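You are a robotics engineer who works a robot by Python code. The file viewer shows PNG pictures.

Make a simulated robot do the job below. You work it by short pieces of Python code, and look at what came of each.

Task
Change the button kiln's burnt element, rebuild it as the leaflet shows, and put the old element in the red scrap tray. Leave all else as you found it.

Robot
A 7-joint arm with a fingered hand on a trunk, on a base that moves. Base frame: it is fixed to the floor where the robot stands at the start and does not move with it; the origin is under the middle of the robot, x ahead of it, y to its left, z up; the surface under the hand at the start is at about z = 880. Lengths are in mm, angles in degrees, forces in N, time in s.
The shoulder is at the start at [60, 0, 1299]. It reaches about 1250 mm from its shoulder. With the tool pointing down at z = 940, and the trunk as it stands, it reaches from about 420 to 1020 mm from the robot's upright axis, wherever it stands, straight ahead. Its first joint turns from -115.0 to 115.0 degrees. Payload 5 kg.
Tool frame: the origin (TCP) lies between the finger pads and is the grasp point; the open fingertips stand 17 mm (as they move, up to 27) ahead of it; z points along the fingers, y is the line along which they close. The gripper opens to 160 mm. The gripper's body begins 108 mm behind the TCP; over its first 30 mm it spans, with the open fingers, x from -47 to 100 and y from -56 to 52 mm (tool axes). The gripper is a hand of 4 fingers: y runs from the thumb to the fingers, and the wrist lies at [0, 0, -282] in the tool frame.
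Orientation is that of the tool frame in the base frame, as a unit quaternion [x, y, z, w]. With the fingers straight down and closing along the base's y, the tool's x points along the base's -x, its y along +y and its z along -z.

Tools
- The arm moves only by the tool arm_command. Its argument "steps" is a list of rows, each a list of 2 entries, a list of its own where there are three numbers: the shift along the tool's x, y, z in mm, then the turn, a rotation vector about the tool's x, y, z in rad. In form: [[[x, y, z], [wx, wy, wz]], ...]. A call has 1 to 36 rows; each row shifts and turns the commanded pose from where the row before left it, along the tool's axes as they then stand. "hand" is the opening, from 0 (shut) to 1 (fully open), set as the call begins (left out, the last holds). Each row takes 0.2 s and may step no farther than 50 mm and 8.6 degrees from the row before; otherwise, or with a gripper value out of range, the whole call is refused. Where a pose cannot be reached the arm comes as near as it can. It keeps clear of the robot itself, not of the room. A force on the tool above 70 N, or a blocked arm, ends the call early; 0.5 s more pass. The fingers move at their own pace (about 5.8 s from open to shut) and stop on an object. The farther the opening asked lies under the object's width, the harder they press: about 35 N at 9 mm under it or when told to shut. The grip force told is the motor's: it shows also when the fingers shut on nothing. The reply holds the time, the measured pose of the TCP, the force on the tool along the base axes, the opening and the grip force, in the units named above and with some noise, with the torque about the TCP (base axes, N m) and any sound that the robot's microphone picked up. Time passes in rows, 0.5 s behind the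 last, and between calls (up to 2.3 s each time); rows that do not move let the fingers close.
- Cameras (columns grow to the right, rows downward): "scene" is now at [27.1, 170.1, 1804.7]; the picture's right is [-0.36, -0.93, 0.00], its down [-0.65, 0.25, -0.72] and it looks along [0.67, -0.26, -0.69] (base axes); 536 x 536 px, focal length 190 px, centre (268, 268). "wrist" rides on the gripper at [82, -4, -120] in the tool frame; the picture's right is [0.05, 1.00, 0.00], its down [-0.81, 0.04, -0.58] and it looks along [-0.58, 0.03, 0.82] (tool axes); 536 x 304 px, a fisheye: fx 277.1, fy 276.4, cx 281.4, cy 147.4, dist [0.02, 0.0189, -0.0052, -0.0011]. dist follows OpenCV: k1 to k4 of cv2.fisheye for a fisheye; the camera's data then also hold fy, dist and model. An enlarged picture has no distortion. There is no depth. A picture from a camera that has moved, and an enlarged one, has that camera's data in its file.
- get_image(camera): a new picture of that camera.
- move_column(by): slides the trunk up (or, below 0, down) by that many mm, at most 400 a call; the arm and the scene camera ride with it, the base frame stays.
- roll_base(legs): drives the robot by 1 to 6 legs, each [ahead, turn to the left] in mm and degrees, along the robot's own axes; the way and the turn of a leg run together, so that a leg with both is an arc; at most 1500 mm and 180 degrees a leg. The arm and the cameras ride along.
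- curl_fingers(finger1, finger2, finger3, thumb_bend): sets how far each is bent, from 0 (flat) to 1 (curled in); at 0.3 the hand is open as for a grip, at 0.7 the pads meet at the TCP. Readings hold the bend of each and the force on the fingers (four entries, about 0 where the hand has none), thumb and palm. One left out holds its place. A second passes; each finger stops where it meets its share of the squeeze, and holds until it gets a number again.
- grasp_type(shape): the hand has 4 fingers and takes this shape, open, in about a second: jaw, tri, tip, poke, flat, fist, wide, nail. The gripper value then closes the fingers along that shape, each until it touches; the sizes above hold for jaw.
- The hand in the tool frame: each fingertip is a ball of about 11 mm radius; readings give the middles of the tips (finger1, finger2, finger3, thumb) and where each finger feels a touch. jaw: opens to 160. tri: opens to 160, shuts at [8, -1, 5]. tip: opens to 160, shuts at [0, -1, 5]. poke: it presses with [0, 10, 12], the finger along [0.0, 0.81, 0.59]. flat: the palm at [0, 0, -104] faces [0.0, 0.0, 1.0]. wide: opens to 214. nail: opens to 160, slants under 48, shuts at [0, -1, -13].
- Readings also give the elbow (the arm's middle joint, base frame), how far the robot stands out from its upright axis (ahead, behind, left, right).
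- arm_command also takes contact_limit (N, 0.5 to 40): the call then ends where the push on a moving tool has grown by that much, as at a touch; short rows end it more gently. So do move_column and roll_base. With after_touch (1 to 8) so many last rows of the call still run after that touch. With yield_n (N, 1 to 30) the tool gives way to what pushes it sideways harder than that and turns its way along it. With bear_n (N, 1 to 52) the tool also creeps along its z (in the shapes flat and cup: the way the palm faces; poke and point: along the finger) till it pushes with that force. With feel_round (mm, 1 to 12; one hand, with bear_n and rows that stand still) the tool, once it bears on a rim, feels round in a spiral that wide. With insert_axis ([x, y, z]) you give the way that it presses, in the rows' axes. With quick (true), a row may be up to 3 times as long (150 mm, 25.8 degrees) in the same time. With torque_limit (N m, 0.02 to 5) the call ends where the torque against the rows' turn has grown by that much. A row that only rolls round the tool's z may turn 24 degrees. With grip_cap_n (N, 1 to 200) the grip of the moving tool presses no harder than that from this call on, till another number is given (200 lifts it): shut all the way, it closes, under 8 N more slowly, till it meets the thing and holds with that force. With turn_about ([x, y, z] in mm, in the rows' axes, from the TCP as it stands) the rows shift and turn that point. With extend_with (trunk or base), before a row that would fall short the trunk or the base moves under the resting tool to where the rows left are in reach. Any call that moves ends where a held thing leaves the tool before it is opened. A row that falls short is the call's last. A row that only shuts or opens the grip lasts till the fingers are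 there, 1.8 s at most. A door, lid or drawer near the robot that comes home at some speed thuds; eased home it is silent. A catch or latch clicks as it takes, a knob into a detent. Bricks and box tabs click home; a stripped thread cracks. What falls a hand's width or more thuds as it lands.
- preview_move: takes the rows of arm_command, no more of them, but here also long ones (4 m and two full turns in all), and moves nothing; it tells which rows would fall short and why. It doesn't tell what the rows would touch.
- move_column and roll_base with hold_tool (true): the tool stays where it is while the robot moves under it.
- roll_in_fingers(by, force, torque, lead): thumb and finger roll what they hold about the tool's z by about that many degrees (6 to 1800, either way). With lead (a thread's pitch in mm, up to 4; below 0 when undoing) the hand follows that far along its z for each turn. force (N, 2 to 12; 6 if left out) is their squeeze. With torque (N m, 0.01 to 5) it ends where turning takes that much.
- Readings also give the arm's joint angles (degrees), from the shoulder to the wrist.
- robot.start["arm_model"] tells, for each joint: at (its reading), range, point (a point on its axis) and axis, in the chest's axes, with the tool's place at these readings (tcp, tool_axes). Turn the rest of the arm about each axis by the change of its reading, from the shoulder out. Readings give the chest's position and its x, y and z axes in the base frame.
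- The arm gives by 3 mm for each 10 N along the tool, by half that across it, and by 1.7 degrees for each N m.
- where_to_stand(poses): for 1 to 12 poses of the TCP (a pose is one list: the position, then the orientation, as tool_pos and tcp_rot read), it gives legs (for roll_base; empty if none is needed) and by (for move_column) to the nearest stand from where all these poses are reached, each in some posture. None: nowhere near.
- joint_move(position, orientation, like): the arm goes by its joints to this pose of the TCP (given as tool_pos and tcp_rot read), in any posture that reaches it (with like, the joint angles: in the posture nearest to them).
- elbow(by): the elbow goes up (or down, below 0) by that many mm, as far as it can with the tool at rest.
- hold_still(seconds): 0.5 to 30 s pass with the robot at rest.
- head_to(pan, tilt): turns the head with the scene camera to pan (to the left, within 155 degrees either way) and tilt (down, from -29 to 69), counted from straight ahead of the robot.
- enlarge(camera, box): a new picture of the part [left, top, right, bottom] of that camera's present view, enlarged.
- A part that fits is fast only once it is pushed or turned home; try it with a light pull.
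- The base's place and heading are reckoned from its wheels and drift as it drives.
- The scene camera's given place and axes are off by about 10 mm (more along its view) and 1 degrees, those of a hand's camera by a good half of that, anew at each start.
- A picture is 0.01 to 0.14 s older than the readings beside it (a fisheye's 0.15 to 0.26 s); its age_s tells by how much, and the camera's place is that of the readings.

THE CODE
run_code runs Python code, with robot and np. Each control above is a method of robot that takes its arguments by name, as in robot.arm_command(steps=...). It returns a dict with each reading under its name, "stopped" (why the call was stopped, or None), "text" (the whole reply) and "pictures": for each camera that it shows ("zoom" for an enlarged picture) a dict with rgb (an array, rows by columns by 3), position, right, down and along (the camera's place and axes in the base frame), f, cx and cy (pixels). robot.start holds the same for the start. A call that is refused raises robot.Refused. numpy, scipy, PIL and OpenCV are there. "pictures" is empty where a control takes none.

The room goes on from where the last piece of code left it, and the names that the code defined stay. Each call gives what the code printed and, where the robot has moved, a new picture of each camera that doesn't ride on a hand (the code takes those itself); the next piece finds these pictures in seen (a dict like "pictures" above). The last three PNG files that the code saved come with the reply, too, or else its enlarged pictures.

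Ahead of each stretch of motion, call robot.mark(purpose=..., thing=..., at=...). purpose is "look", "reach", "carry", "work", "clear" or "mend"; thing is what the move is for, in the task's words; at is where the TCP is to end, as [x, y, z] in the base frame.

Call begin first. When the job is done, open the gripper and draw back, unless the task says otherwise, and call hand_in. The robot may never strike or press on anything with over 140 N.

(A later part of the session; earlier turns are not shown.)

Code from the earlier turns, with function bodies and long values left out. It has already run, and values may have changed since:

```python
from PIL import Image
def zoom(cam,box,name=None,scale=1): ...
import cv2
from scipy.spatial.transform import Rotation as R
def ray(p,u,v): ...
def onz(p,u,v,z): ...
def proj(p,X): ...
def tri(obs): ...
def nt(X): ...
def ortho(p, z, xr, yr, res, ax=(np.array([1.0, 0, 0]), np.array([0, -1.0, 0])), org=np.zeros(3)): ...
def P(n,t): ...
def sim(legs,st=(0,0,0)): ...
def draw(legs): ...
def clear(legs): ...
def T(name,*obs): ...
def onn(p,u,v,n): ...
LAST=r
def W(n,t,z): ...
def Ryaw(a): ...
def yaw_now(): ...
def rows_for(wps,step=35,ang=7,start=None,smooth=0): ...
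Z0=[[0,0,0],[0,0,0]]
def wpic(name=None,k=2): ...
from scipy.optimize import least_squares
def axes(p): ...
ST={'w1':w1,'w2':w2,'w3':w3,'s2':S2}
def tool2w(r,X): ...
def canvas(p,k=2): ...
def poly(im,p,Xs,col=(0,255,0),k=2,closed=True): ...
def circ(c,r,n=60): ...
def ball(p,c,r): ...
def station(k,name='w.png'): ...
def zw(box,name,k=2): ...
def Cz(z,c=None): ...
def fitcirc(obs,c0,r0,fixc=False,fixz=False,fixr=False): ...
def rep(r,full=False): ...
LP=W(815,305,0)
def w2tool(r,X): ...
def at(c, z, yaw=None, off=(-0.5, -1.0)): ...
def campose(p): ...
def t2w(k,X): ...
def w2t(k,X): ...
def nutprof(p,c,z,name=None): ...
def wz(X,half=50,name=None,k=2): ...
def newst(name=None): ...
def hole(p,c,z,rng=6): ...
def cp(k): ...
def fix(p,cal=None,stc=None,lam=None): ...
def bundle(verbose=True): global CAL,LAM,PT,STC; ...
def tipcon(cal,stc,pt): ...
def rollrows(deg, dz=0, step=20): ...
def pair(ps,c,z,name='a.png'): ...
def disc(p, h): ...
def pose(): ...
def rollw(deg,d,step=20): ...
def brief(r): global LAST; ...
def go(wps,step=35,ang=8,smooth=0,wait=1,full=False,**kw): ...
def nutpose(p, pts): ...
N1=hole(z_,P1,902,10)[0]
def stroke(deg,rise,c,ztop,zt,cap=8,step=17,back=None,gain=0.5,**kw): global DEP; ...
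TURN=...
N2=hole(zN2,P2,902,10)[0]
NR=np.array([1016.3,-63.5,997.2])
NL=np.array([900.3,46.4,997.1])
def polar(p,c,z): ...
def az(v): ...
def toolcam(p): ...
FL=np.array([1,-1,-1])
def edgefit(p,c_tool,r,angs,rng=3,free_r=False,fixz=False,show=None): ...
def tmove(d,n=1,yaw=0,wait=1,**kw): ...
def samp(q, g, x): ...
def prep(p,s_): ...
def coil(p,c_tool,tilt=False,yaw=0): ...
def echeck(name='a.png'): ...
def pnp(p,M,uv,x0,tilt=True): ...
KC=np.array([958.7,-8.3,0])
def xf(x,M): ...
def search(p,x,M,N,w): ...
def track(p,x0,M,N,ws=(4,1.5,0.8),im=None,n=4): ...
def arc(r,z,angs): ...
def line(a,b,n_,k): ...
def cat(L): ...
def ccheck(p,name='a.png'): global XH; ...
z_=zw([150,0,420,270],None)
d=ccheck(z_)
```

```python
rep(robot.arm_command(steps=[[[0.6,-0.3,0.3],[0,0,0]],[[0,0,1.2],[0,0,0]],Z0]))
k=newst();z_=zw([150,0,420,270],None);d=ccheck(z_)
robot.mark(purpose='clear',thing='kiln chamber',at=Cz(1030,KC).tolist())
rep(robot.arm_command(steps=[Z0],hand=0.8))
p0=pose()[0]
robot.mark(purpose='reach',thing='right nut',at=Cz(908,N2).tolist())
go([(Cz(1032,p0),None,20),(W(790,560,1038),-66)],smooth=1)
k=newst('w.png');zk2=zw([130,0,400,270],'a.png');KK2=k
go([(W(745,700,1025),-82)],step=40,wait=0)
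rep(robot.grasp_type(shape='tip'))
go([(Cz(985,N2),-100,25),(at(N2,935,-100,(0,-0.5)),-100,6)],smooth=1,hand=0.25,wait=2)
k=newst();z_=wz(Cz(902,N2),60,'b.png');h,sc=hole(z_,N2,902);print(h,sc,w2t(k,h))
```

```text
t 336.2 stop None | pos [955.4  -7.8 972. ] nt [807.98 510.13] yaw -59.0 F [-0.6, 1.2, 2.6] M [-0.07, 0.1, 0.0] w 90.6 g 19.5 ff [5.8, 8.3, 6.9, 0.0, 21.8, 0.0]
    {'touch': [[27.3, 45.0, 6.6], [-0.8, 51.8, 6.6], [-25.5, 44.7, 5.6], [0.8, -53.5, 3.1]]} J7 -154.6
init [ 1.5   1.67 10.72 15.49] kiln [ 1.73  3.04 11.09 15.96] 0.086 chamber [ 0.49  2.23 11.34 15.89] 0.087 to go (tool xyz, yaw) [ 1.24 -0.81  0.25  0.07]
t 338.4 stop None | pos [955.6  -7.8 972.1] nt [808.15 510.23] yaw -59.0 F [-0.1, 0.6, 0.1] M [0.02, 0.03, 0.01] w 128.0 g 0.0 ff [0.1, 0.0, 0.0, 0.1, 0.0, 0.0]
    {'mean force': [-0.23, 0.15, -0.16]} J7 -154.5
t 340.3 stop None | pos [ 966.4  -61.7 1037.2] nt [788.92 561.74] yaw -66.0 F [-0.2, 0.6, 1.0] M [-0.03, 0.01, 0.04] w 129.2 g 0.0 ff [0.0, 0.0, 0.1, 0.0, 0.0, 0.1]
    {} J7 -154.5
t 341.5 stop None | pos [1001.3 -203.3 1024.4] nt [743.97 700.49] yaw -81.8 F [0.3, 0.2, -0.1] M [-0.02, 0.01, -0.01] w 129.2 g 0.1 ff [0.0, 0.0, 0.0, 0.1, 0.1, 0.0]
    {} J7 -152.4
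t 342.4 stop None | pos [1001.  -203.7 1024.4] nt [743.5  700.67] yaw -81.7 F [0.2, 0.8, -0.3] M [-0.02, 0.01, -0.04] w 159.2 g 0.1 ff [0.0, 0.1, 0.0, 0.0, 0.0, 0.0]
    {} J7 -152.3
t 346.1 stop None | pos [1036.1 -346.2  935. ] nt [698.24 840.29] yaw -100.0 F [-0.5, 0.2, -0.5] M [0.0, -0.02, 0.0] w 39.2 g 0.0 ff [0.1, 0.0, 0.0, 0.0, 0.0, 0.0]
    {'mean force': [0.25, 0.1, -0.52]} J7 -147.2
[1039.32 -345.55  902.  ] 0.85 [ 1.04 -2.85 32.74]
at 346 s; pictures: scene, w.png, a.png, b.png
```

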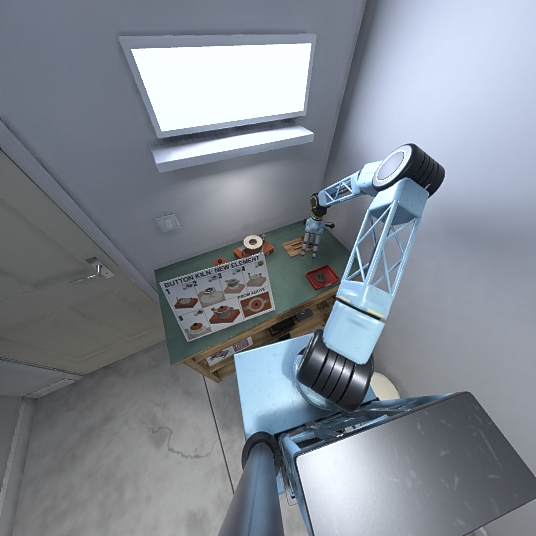

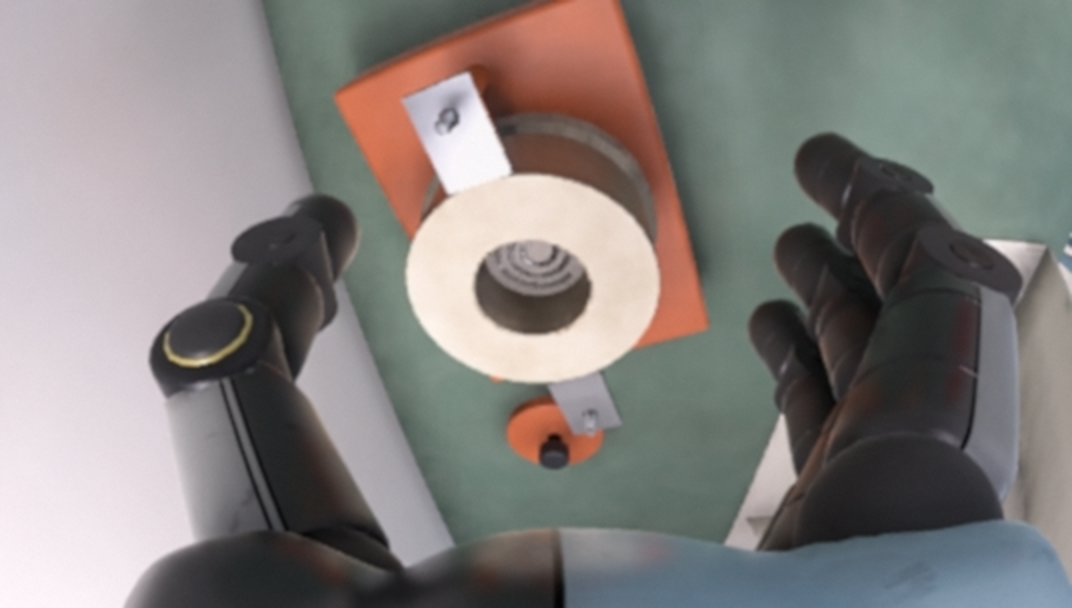

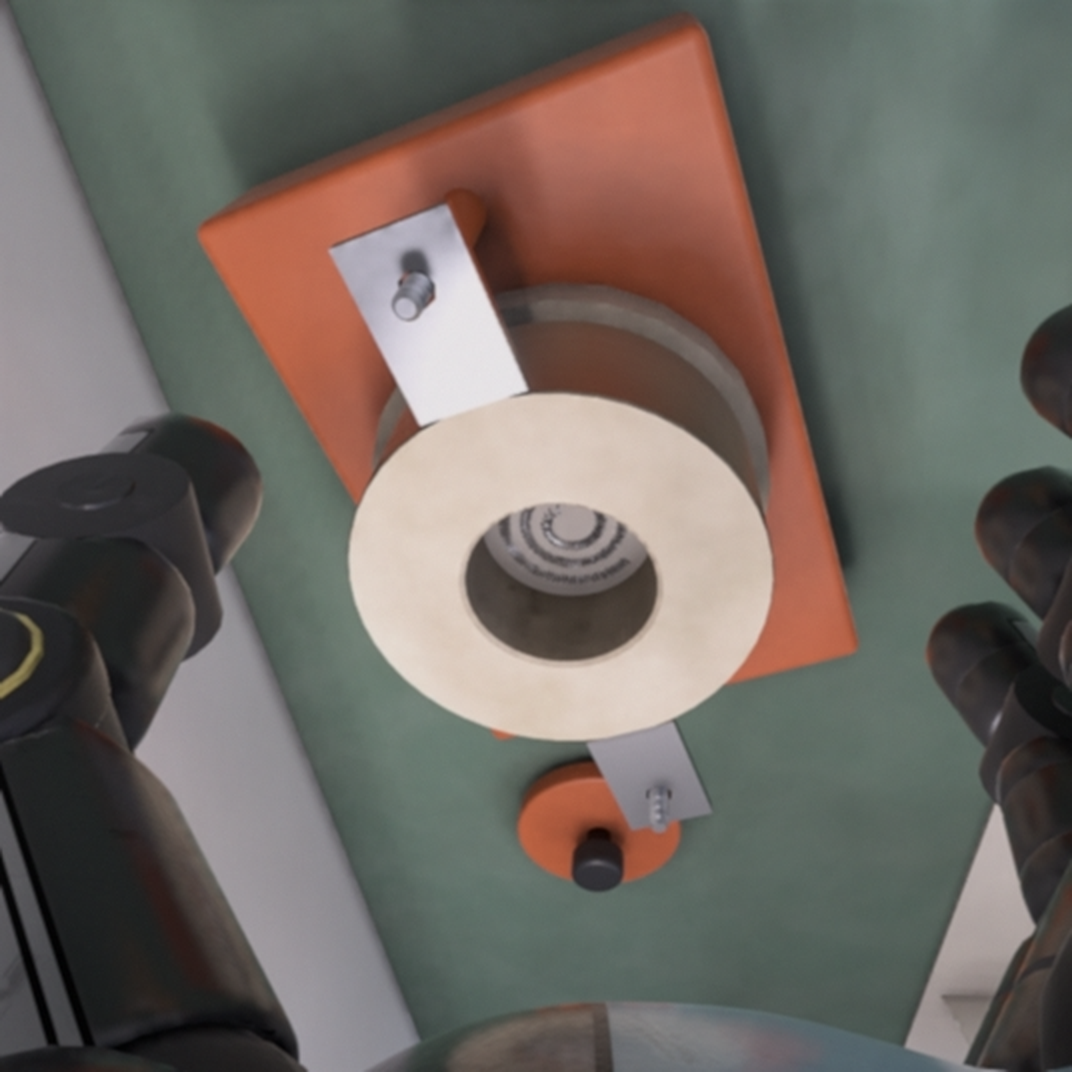

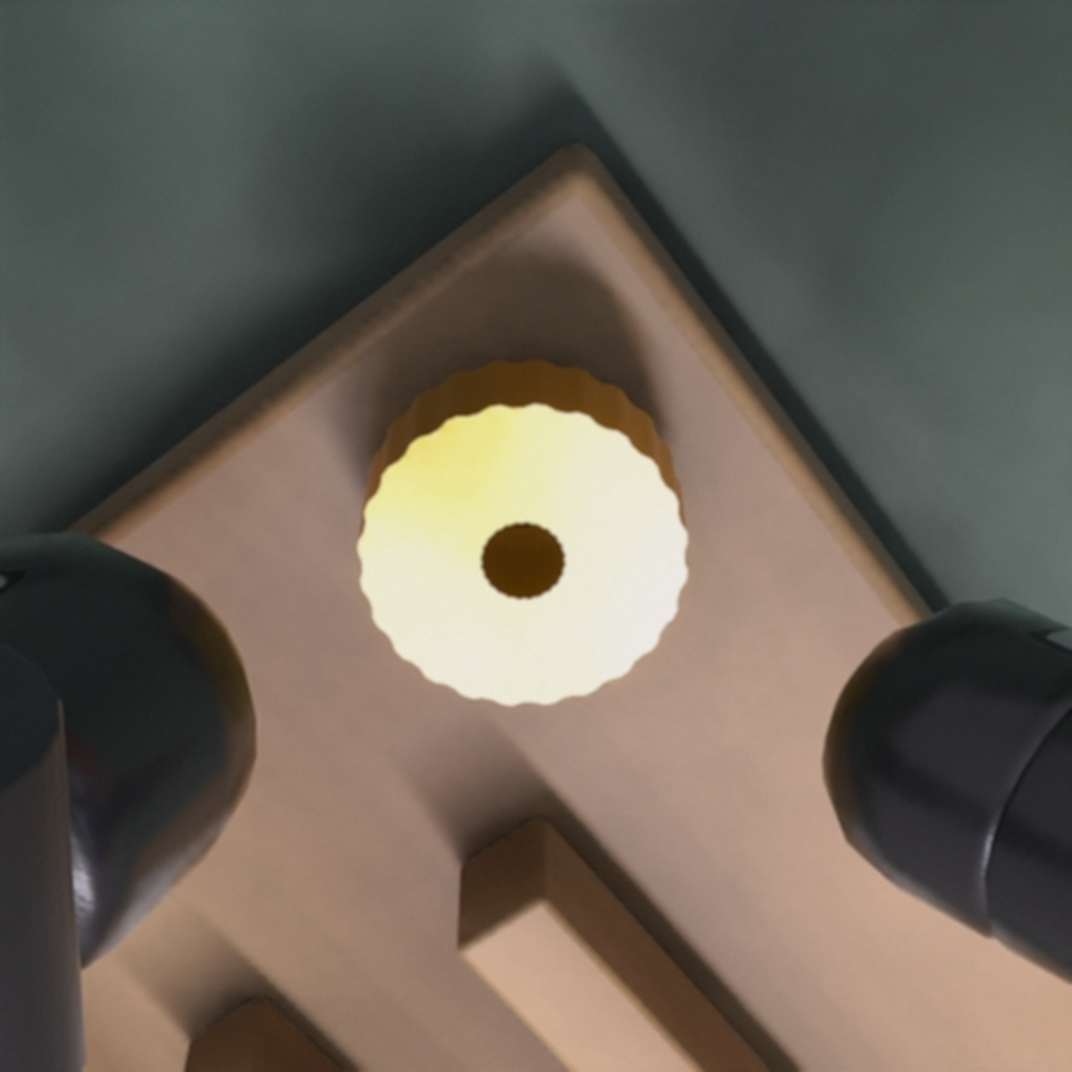

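```python
q=fix(zk2);SR=onz(q,403.5/2,307/2,997.2);SL=onz(q,659/2,825/2,997.2);print(SL,SR)
tmove([0.9,-2.0,21],3,wait=0,hand=0.22)
tmove([0,0,10],6,wait=0,contact_limit=2.5)
def nuttool(zt,name=None):
    k=newst();P0=campose(ST[k])[0];c=t2w(k,[0,-0.5,zt]);p=wz(c,55,name);h,sc=hole(p,c,c[2]);return w2t(k,h),sc,p
h,sc,z_=nuttool(5.5,'a.png');print(h,sc,pose()[0])
```

```text
[901.87  44.23 997.2 ] [1015.92  -62.97  997.2 ]
t 347.2 stop None | pos [1038.2 -348.2  913.9] nt [698.97 843.1 ] yaw -100.0 F [-0.3, 0.2, 0.2] M [0.01, 0.01, -0.03] w 35.0 g 0.0 ff [0.1, 0.0, 0.0, 0.1, 0.1, 0.1]
    {} J7 -146.6
t 348.9 stop stopped in row 6: the force on the tool changed by as much as was asked; the commanded pose now lies on the row's line, as far along as the tool got | pos [1038.4 -348.3  908.3] nt [699.09 843.29] yaw -100.0 F [0.3, 0.1, 1.6] M [0.0, -0.05, 0.0] w 34.4 g 0.1 ff [0.0, 0.1, 0.1, 0.0, 2.3, 0.0]
    {'touch': [None, None, None, [-7.7, -34.5, 18.9]]} J7 -146.4
    ["stopped in row 6: the force on the tool changed by as much as was asked; the commanded pose now lies on the row's line, as far along as the tool got"]
[-0.69  0.74  5.51] 0.95 [1038.91 -347.43  908.07]
at 349 s; pictures: scene, a.png
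```

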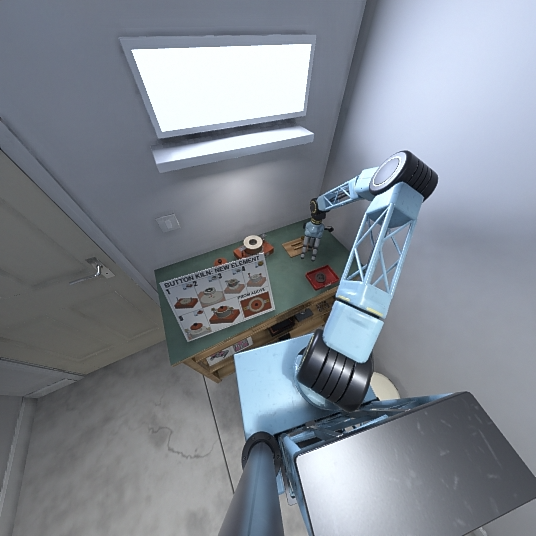

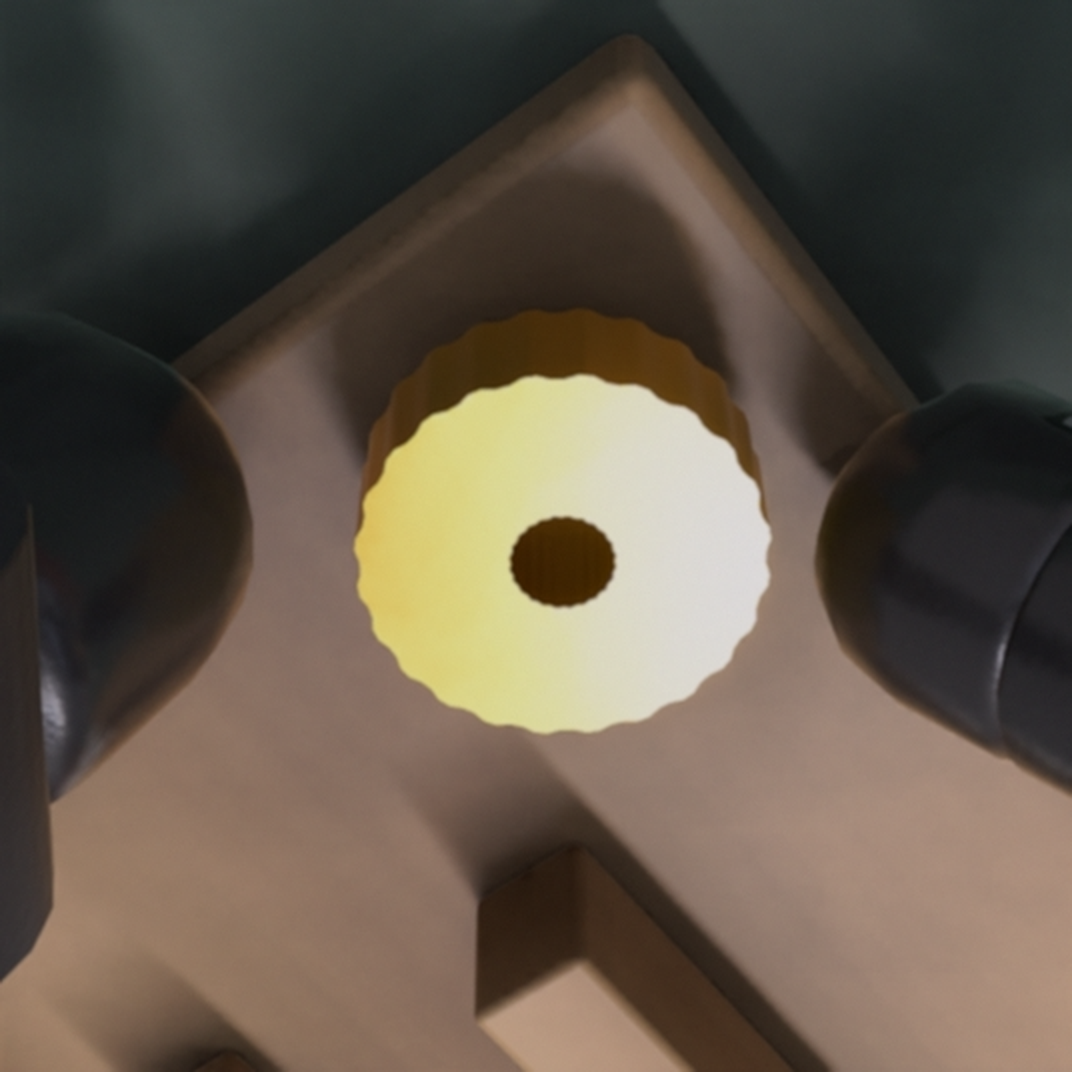

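```python
zNref=z_;XNref=np.r_[h*FL,0,0,0]
MN,NN=cat([arc(12.8,0,np.r_[np.arange(-52,53,2.5),np.arange(128,233,2.5)]),arc(12.8,-8.8,np.arange(-45,46,2.5)),arc(3.25,0,np.arange(0,360,20))])
def track2(p,x0,M,N,idx,ws=(2,1,0.7),im=None):
    x=np.array(x0,float);q=toolcam(p)
    for w in ws:
        o=search(p,x,M,N,w);D=np.array([ray(q,u,v)[1] for _,u,v in o])
        def f(y):
            xx=x.copy();xx[idx]=y;Ri=R.from_euler('zxy',xx[3:6],degrees=True).inv();O=Ri.apply(q['position']-xx[:3]);d=Ri.apply(D)
            Pp=O+d*((M[:,2]-O[2])/d[:,2])[:,None];return ((Pp-M)*N).sum(1)
        s_=least_squares(f,x[idx],loss='cauchy',f_scale=0.4);x[idx]=s_.x
    if im is not None:
        for _,u,v in o: cv2.circle(im,(int(u*2),int(v*2)),2,(0,255,0),-1)
    return x,round(float(np.median(np.abs(s_.fun))),3)
print('ref',track2(zNref,XNref,MN,NN,[0,1,2,4,5]))
def nutfit(name='a.png',zt=5.5):
    h,sc,p=nuttool(zt);im=canvas(p);x,e=track2(p,np.r_[h*FL,0,0,0],MN,NN,[0,1,2,4,5],im=im);Image.fromarray(im).save(name)
    print('hole',h,sc,'fit top',x[:3]*FL,'tilt',x[4:],e,'bottom',xf(x,np.array([0,0,-14.]))*FL);return x,h
rep(robot.arm_command(steps=[[[0,0,0.4],[0,0,0]],Z0,Z0],hand=0.05,grip_cap_n=7))
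robot.mark(purpose='carry',thing='right nut',at=Cz(1010,SR).tolist())
tmove([0,0,-24],3,wait=1)
x,h=nutfit()
```

```text
ref (array([-0.93, -0.76, -5.74,  0.  ,  0.59, -0.45]), 0.106)
t 350.4 stop None | pos [1037.4 -346.5  907.5] nt [699.18 841.23] yaw -100.0 F [0.6, -0.3, 3.5] M [0.0, -0.07, -0.03] w 20.5 g 6.8 ff [0.1, 6.2, 0.0, 0.0, 9.3, 0.0]
    {'mean force': [0.91, 0.01, 2.64], 'touch': [None, [-0.4, 13.3, 5.7], None, [-0.8, -17.1, 9.8]]} J7 -146.2
t 351.4 stop None | pos [1037.3 -347.1  931. ] nt [698.78 841.69] yaw -100.0 F [0.0, 0.4, 0.0] M [0.0, 0.01, -0.03] w 20.3 g 6.4 ff [0.1, 6.1, 0.0, 0.0, 6.2, 0.1]
    {'touch': [None, [-0.4, 12.9, 6.8], None, [0.0, -13.5, 5.1]]} J7 -146.9
hole [ 0.08 -0.62  5.5 ] 0.8 fit top [-0.43 -0.52  6.27] tilt [ 1.25 -0.36] 0.144 bottom [-0.34 -0.83 20.27]
at 351 s; pictures: scene, a.png
```

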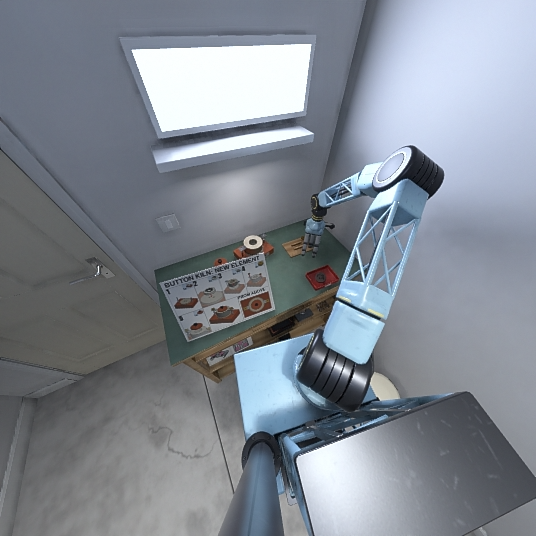

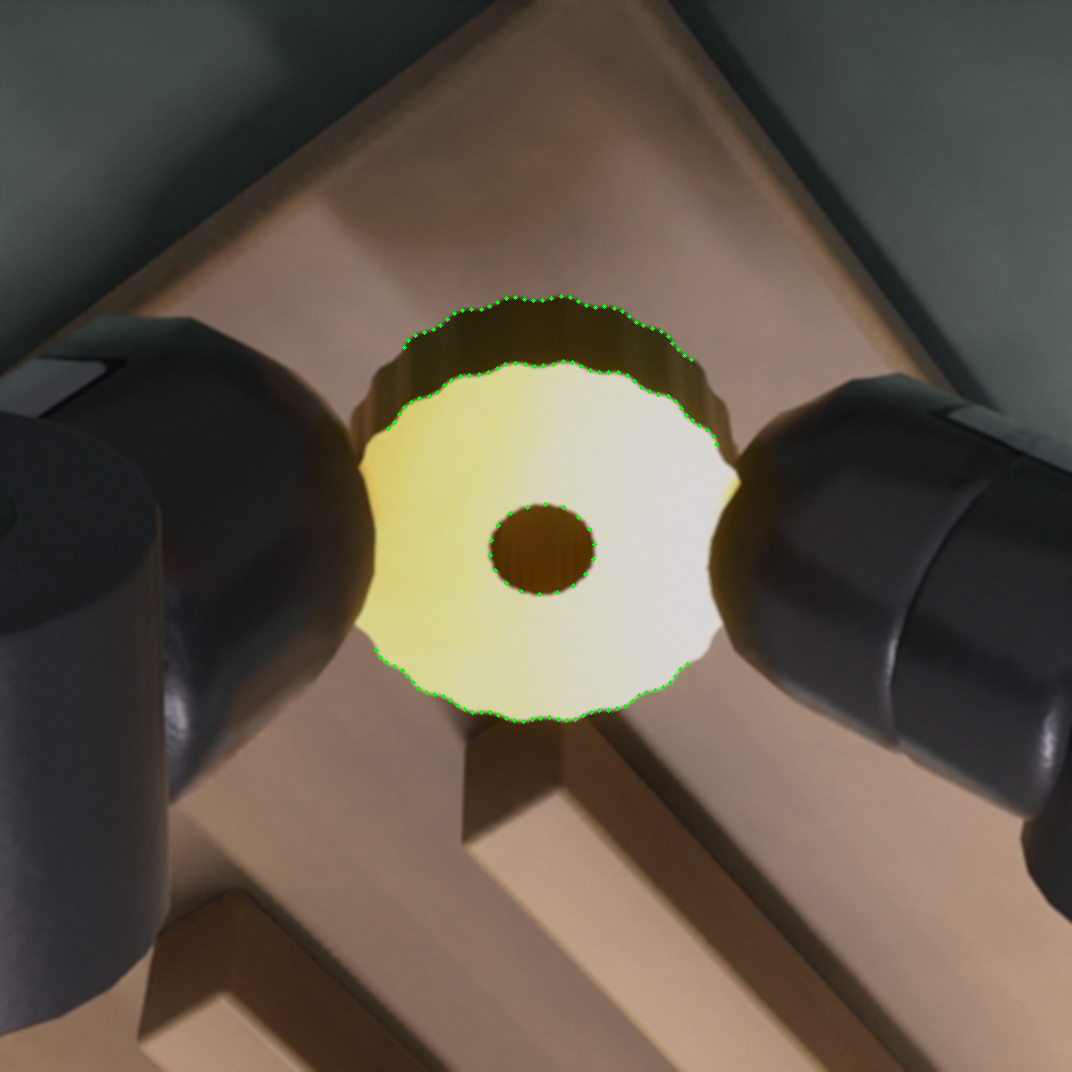

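```python
print(pose(), yaw_now())
```

```text
(array([1036.65, -346.66,  931.27]), Rotation.from_matrix(array([[-0.17, -0.98, -0.01],
                            [-0.98,  0.17,  0.  ],
                            [-0.  ,  0.01, -1.  ]]))) -99.99139428242032
at 351 s; pictures: none, as the robot has not moved
```

```python
print(SL,SR,NL,NR,KC,LP,N1,N2,TURN)
print(LAST['text'])
zoom('scene',[200,190,360,330],'a.png',2)
k=newst('b.png')
```

```text
[901.87  44.23 997.2 ] [1015.92  -62.97  997.2 ] [900.3  46.4 997.1] [1016.3  -63.5  997.2] [958.7  -8.3   0. ] [853.49 170.25   0.  ] [1111.99 -308.23  902.  ] [1038.12 -344.85  902.  ] 1688
t: 351.4
tool_pos: [1037.3, -347.1, 931.0]
tcp_rot: [-0.642, 0.767, 0.003, -0.002]
contact_force: [0.0, 0.4, 0.0]
wrist_torque: [0.0, 0.01, -0.03]
grip_width: 20.3
grasp_force: 6.4
shape: tip
bend: [0.28, 0.65, 0.19, 0.65]
finger forces: [0.1, 6.1, 0.0, 0.0, 6.2, 0.1]
fingertips: [[29.7, 93.6, 4.1], [0.0, 20.5, 5.9], [-29.8, 102.3, 2.3], [-0.1, -22.2, 4.2]]
touch: [-, [-0.4, 12.9, 6.8], -, [0.0, -13.5, 5.1]]
joint angles: [44.7, 55.2, 32.6, 89.9, -37.4, 46.7, -146.9]
elbow: [699.8, -464.9, 1507.2]
joints allow a turn about the tool's z of: [360.0, -40.0]
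trunk travel left (down, up): [-606.0, 384.0]
robot x, y, heading: [240.8, -325.0, 19.8]
stands out: [814.0, 310.0, 350.0, 391.0]
chest position: [242.9, -325.2, 1250.7]
chest axes: [[0.9407, 0.3393, 0.0], [-0.3393, 0.9407, 0.0], [0.0, 0.0, 1.0]]
head pan, tilt: [-15.1, 52.0]
at 351 s; pictures: a.png, b.png
```

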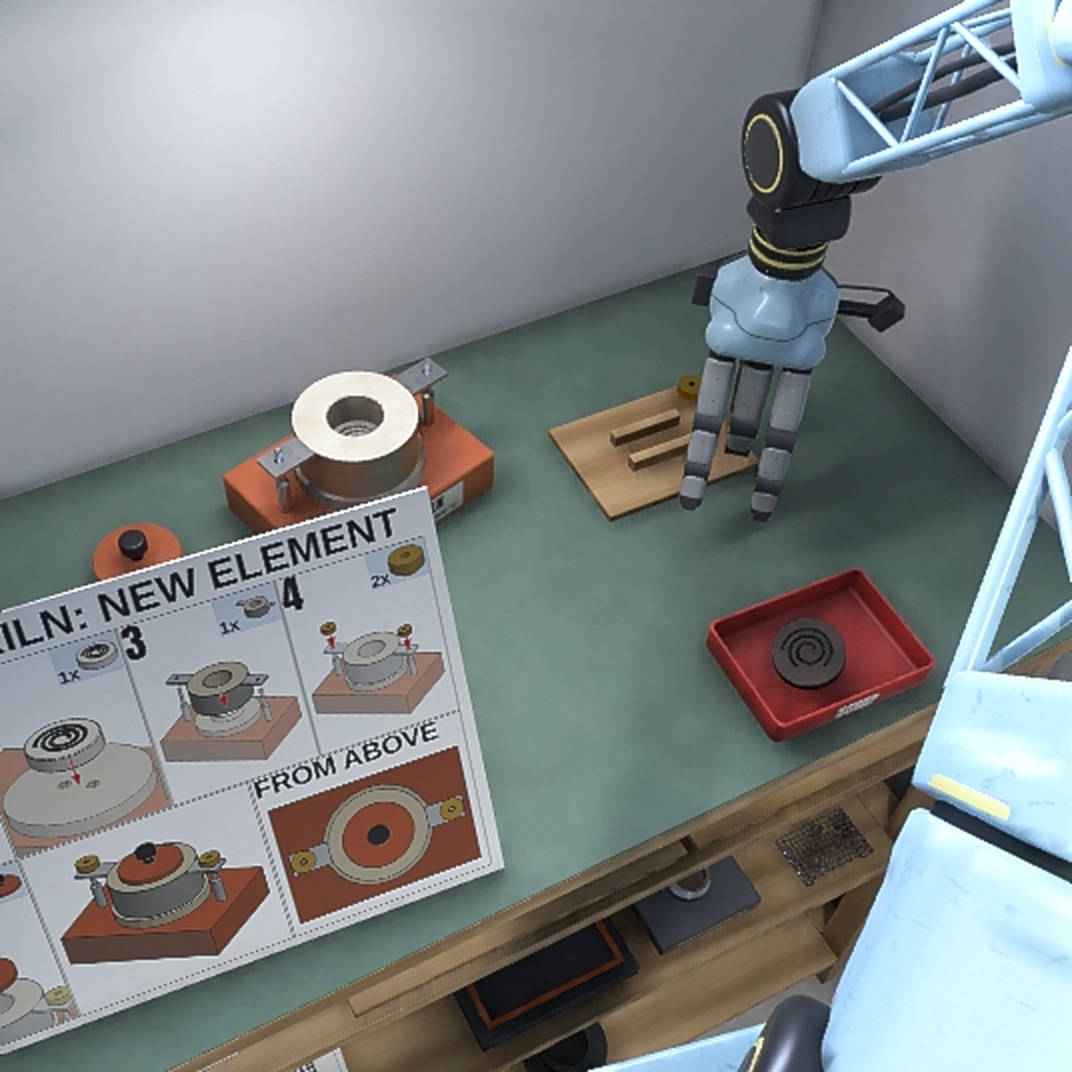

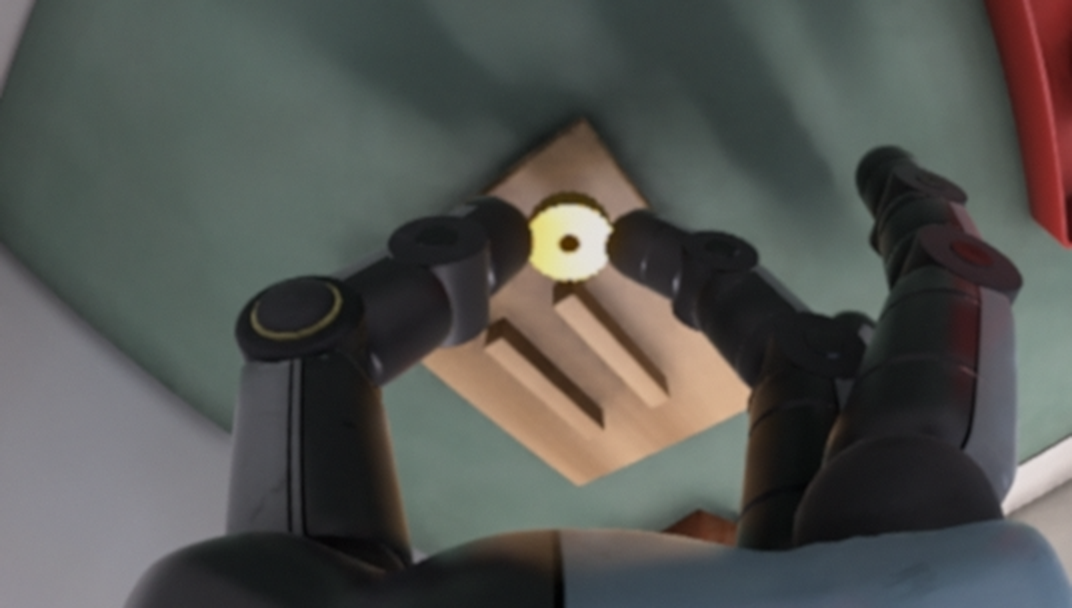

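```python
SR=np.array([1016.0,-63.2,997.2]);OFF=(-0.34,-0.83)
tg=at(SR,1054,-58,OFF)
robot.mark(purpose='carry',thing='right thumb nut',at=at(SR,1009,-58,OFF).tolist())
r=go([((1035,-322,995),-90),((1026,-205,1050),-74),(tg,-58)],step=32,smooth=2,wait=2)
k=newst('b.png');p=wz(SR,55,'a.png');print(proj(fix(p),SR)*2,w2t(k,SR),pose()[0])
```

```text
t 354.7 stop None | pos [1016.9  -62.2 1055.5] nt [831.59 588.78] yaw -58.4 F [0.6, -0.3, -0.6] M [-0.01, 0.01, -0.04] w 20.3 g 7.3 ff [0.0, 6.3, 0.0, 0.0, 6.2, 0.1]
    {'mean force': [-0.09, 0.53, -0.26], 'touch': [None, [-0.1, 12.9, 5.1], None, [-0.3, -12.3, 5.1]]} J7 -165.4
[536.54 572.33] [-0.28  2.25 57.13] [1017.36  -62.13 1054.75]
at 355 s; pictures: scene, b.png, a.png
```

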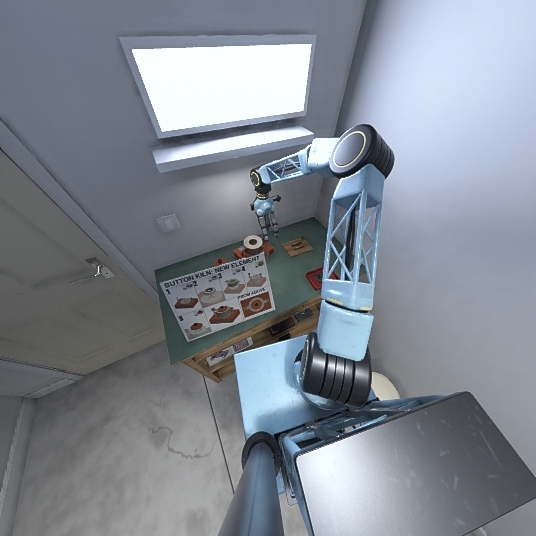

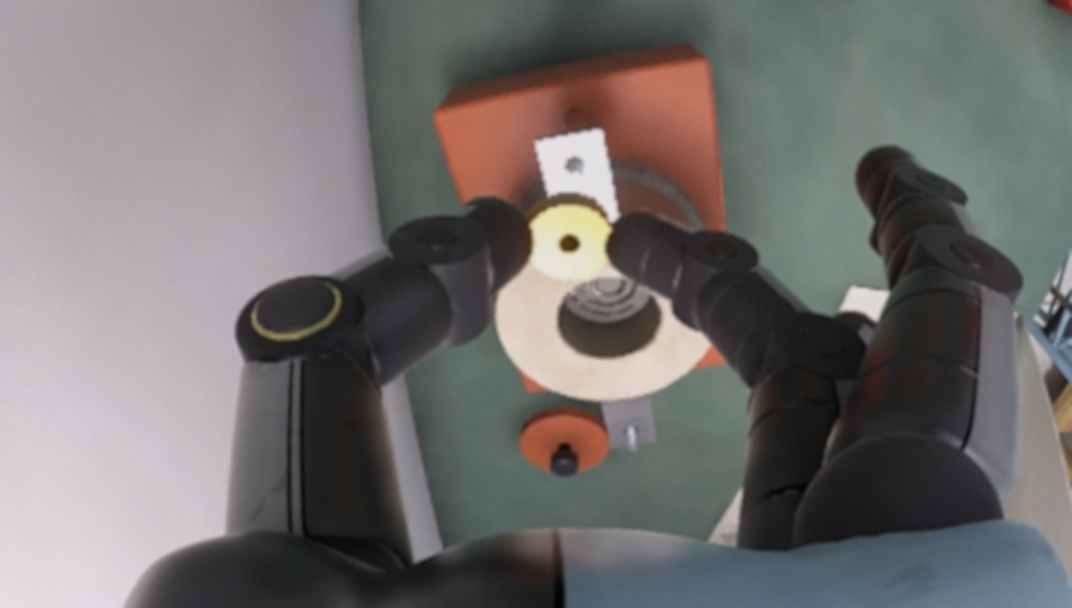

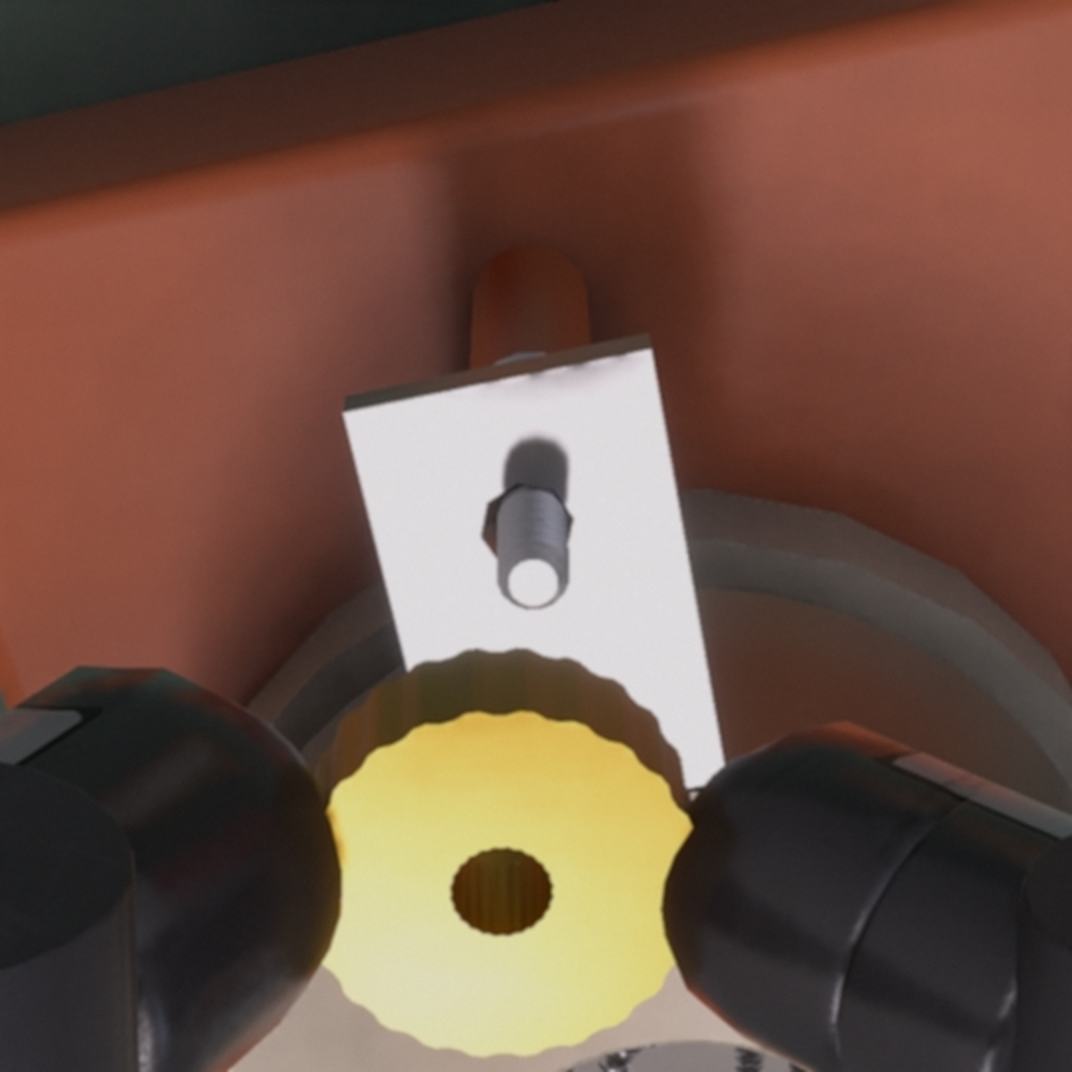

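```python
def tipfit(p,u,v,rad=16):
    g=p['rgb'].astype(float).mean(2);yy,xx=np.mgrid[:g.shape[0],:g.shape[1]]
    from scipy.ndimage import label
    th=(g[int(v),int(u)]+np.percentile(g[(np.hypot(xx-u,yy-v)<rad)],10))/2
    L,n=label(g>th);m=L==L[int(v),int(u)]
    return xx[m].mean()+0.5,yy[m].mean()+0.5,m.sum()
u,v,n=tipfit(p,266.5,291.5);print(u,v,n)
S=onz(fix(p),u,v,997.2);print(S,w2t(k,S))
kS=k;pS=p
print(campose(ST[k])[0],campose(ST[k])[1].apply([0,0,1]),R.from_quat(LAST['tcp_rot']).apply([0,0,1]))
x,h=nutfit('a.png',6.2)
print(t2w(kS,xf(x,np.array([0,0,-14.]))*FL))
```

```text
272.8551321743272 268.38273398428197 20995
[1017.15  -66.09  997.2 ] [ 2.79  2.78 57.15]
[1017.61  -62.09 1054.34] [ 0.01 -0.   -1.  ] [ 0.01  0.   -1.  ]
hole [-0.31 -0.57  6.2 ] 0.92 fit top [-0.38 -0.55  6.15] tilt [ 1.43 -0.58] 0.108 bottom [-0.24 -0.9  20.15]
[1018.41  -61.48 1034.2 ]
at 355 s; pictures: a.png
```

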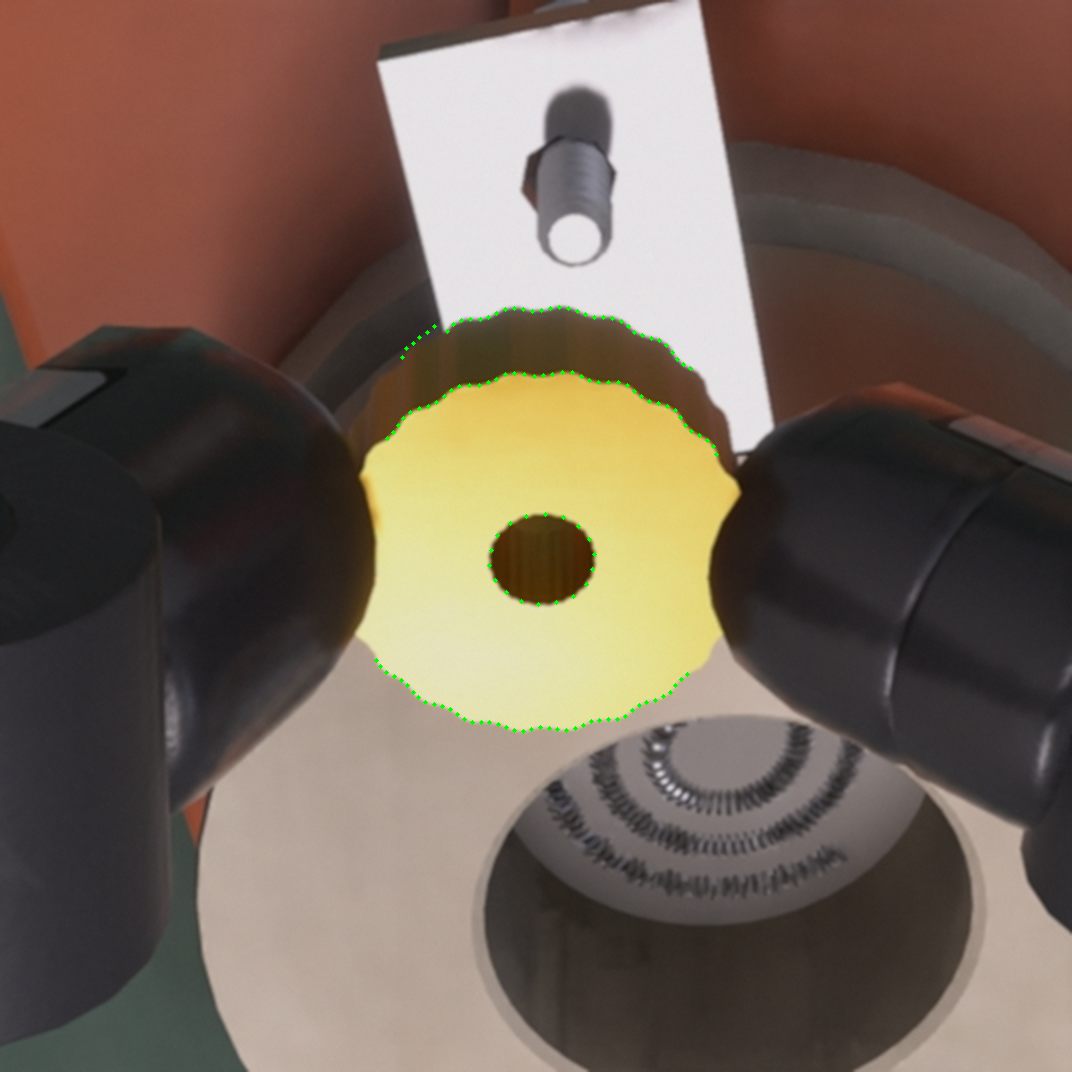

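```python
S=onz(fix(pS),533/2,583/2,997.2);print(S,w2t(kS,S))
k2=[s_ for s_ in ST if s_[0]=='w'][-1]
SRn=S.copy()
NB=np.array([-0.24,-0.9,20.15])
d=w2t(kS,S+[0,0,3.5])-NB;print(d)
r=tmove(d,3,wait=2)
k=newst('b.png');print('nut bottom',t2w(k,NB),'stud in tool',w2t(k,S));p=wz(S,55,'a.png');p1=p
```

```text
[1015.7   -62.29  997.2 ] [-1.2   2.03 57.13]
[-0.94  2.91 33.48]
t 355.8 stop None | pos [1015.   -64.3 1019.2] nt [828.86 589.56] yaw -58.4 F [0.1, -0.1, -0.6] M [-0.01, 0.06, -0.02] w 20.3 g 6.8 ff [0.0, 6.3, 0.1, 0.0, 6.3, 0.0]
    {'mean force': [0.36, 0.07, -0.77], 'touch': [None, [0.1, 12.3, 6.9], None, [0.0, -13.9, 4.4]]} J7 -164.5
nut bottom [1016.81  -63.51 1000.11] stud in tool [-1.87 -0.58 23.05]
at 356 s; pictures: scene, b.png, a.png
```

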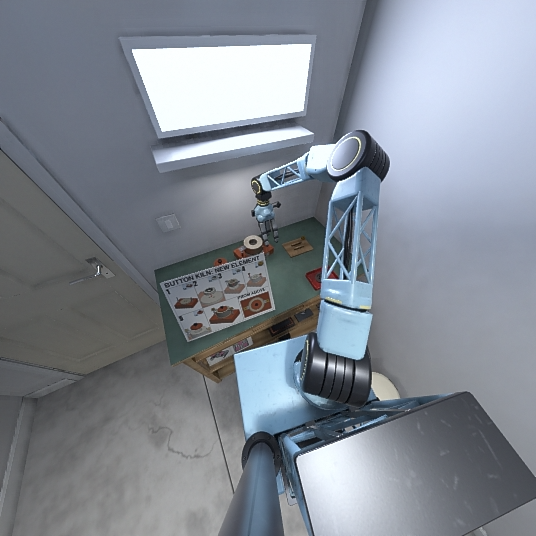

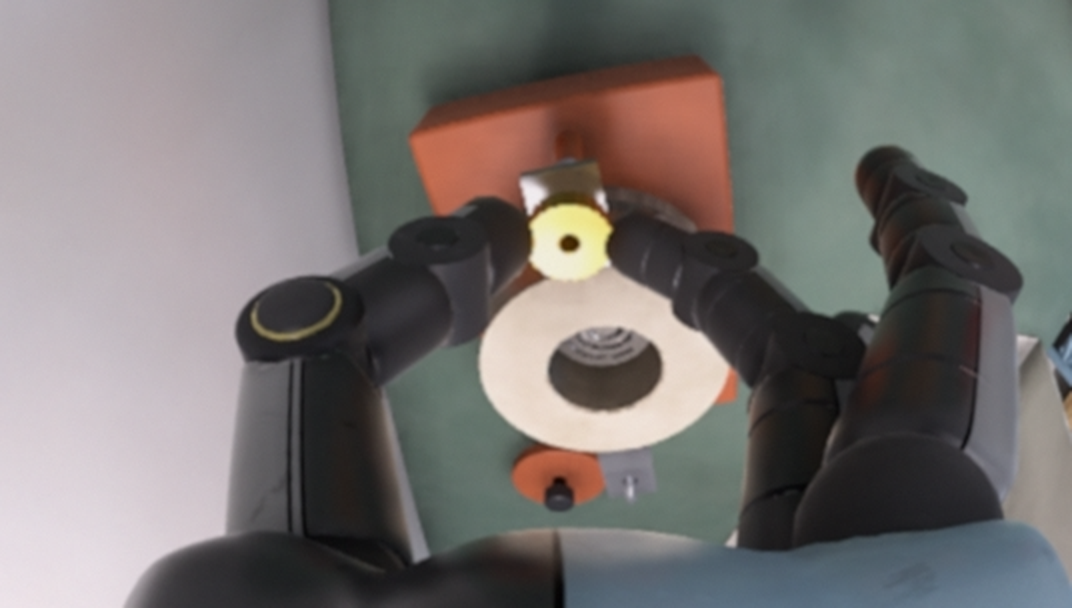

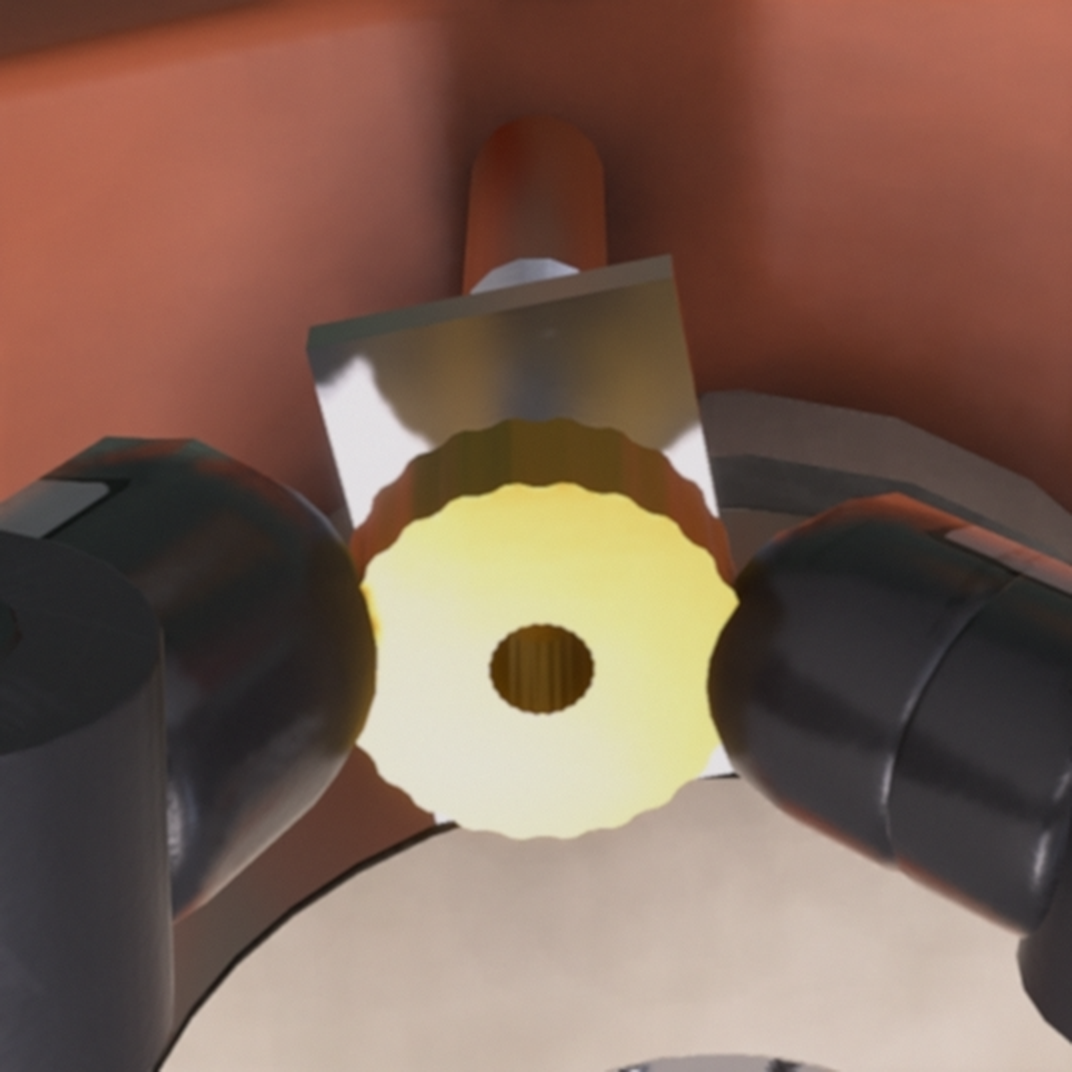

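```python
def crop(p,u,v,h=30,s=12):
    im=Image.fromarray(p['rgb']).resize((1072,1072),Image.LANCZOS).crop((u-h,v-h,u+h,v+h)).resize((2*h*6,2*h*6),Image.BICUBIC);a=np.array(im)
    a=(255*(a/255.)**0.7).astype(np.uint8)
    cv2.drawMarker(a,(h*6,h*6),(255,0,0),cv2.MARKER_CROSS,14,1);return a
cs=[(pS,343,412),(pS,652,347),(p1,307,350),(p1,672,277)]
Image.fromarray(np.hstack([crop(*c) for c in cs])).save('a.png')
for z in (983.5,984.5):
    X=[onz(fix(p),u/2,v/2,z) for p,u,v in cs];print(z,X,np.linalg.norm(X[0]-X[1]),np.linalg.norm(X[2]-X[3]));dd=(X[2]+X[3]-X[0]-X[1])/2;print(dd,w2t(k,S+dd))
# left stud and bore as further checks
pl=wz(SL,40,'b.png');print(proj(fix(pl),SL)*2)
```

```text
983.5 [array([1034.07,  -60.84,  983.5 ]), array([1016.19,  -79.96,  983.5 ]), array([1034.63,  -60.61,  983.5 ]), array([1016.81,  -79.65,  983.5 ])] 26.17280208209561 26.08186244039113
[0.59 0.27 0.  ] [-1.79 -1.23 23.05]
984.5 [array([1034.22,  -61.17,  984.5 ]), array([1016.42,  -80.19,  984.5 ]), array([1034.8 ,  -61.02,  984.5 ]), array([1017.07,  -79.95,  984.5 ])] 26.04471199001499 25.928558781089112
[0.62 0.2  0.  ] [-1.72 -1.21 23.05]
[518.22 504.09]
at 356 s; pictures: a.png, b.png
```

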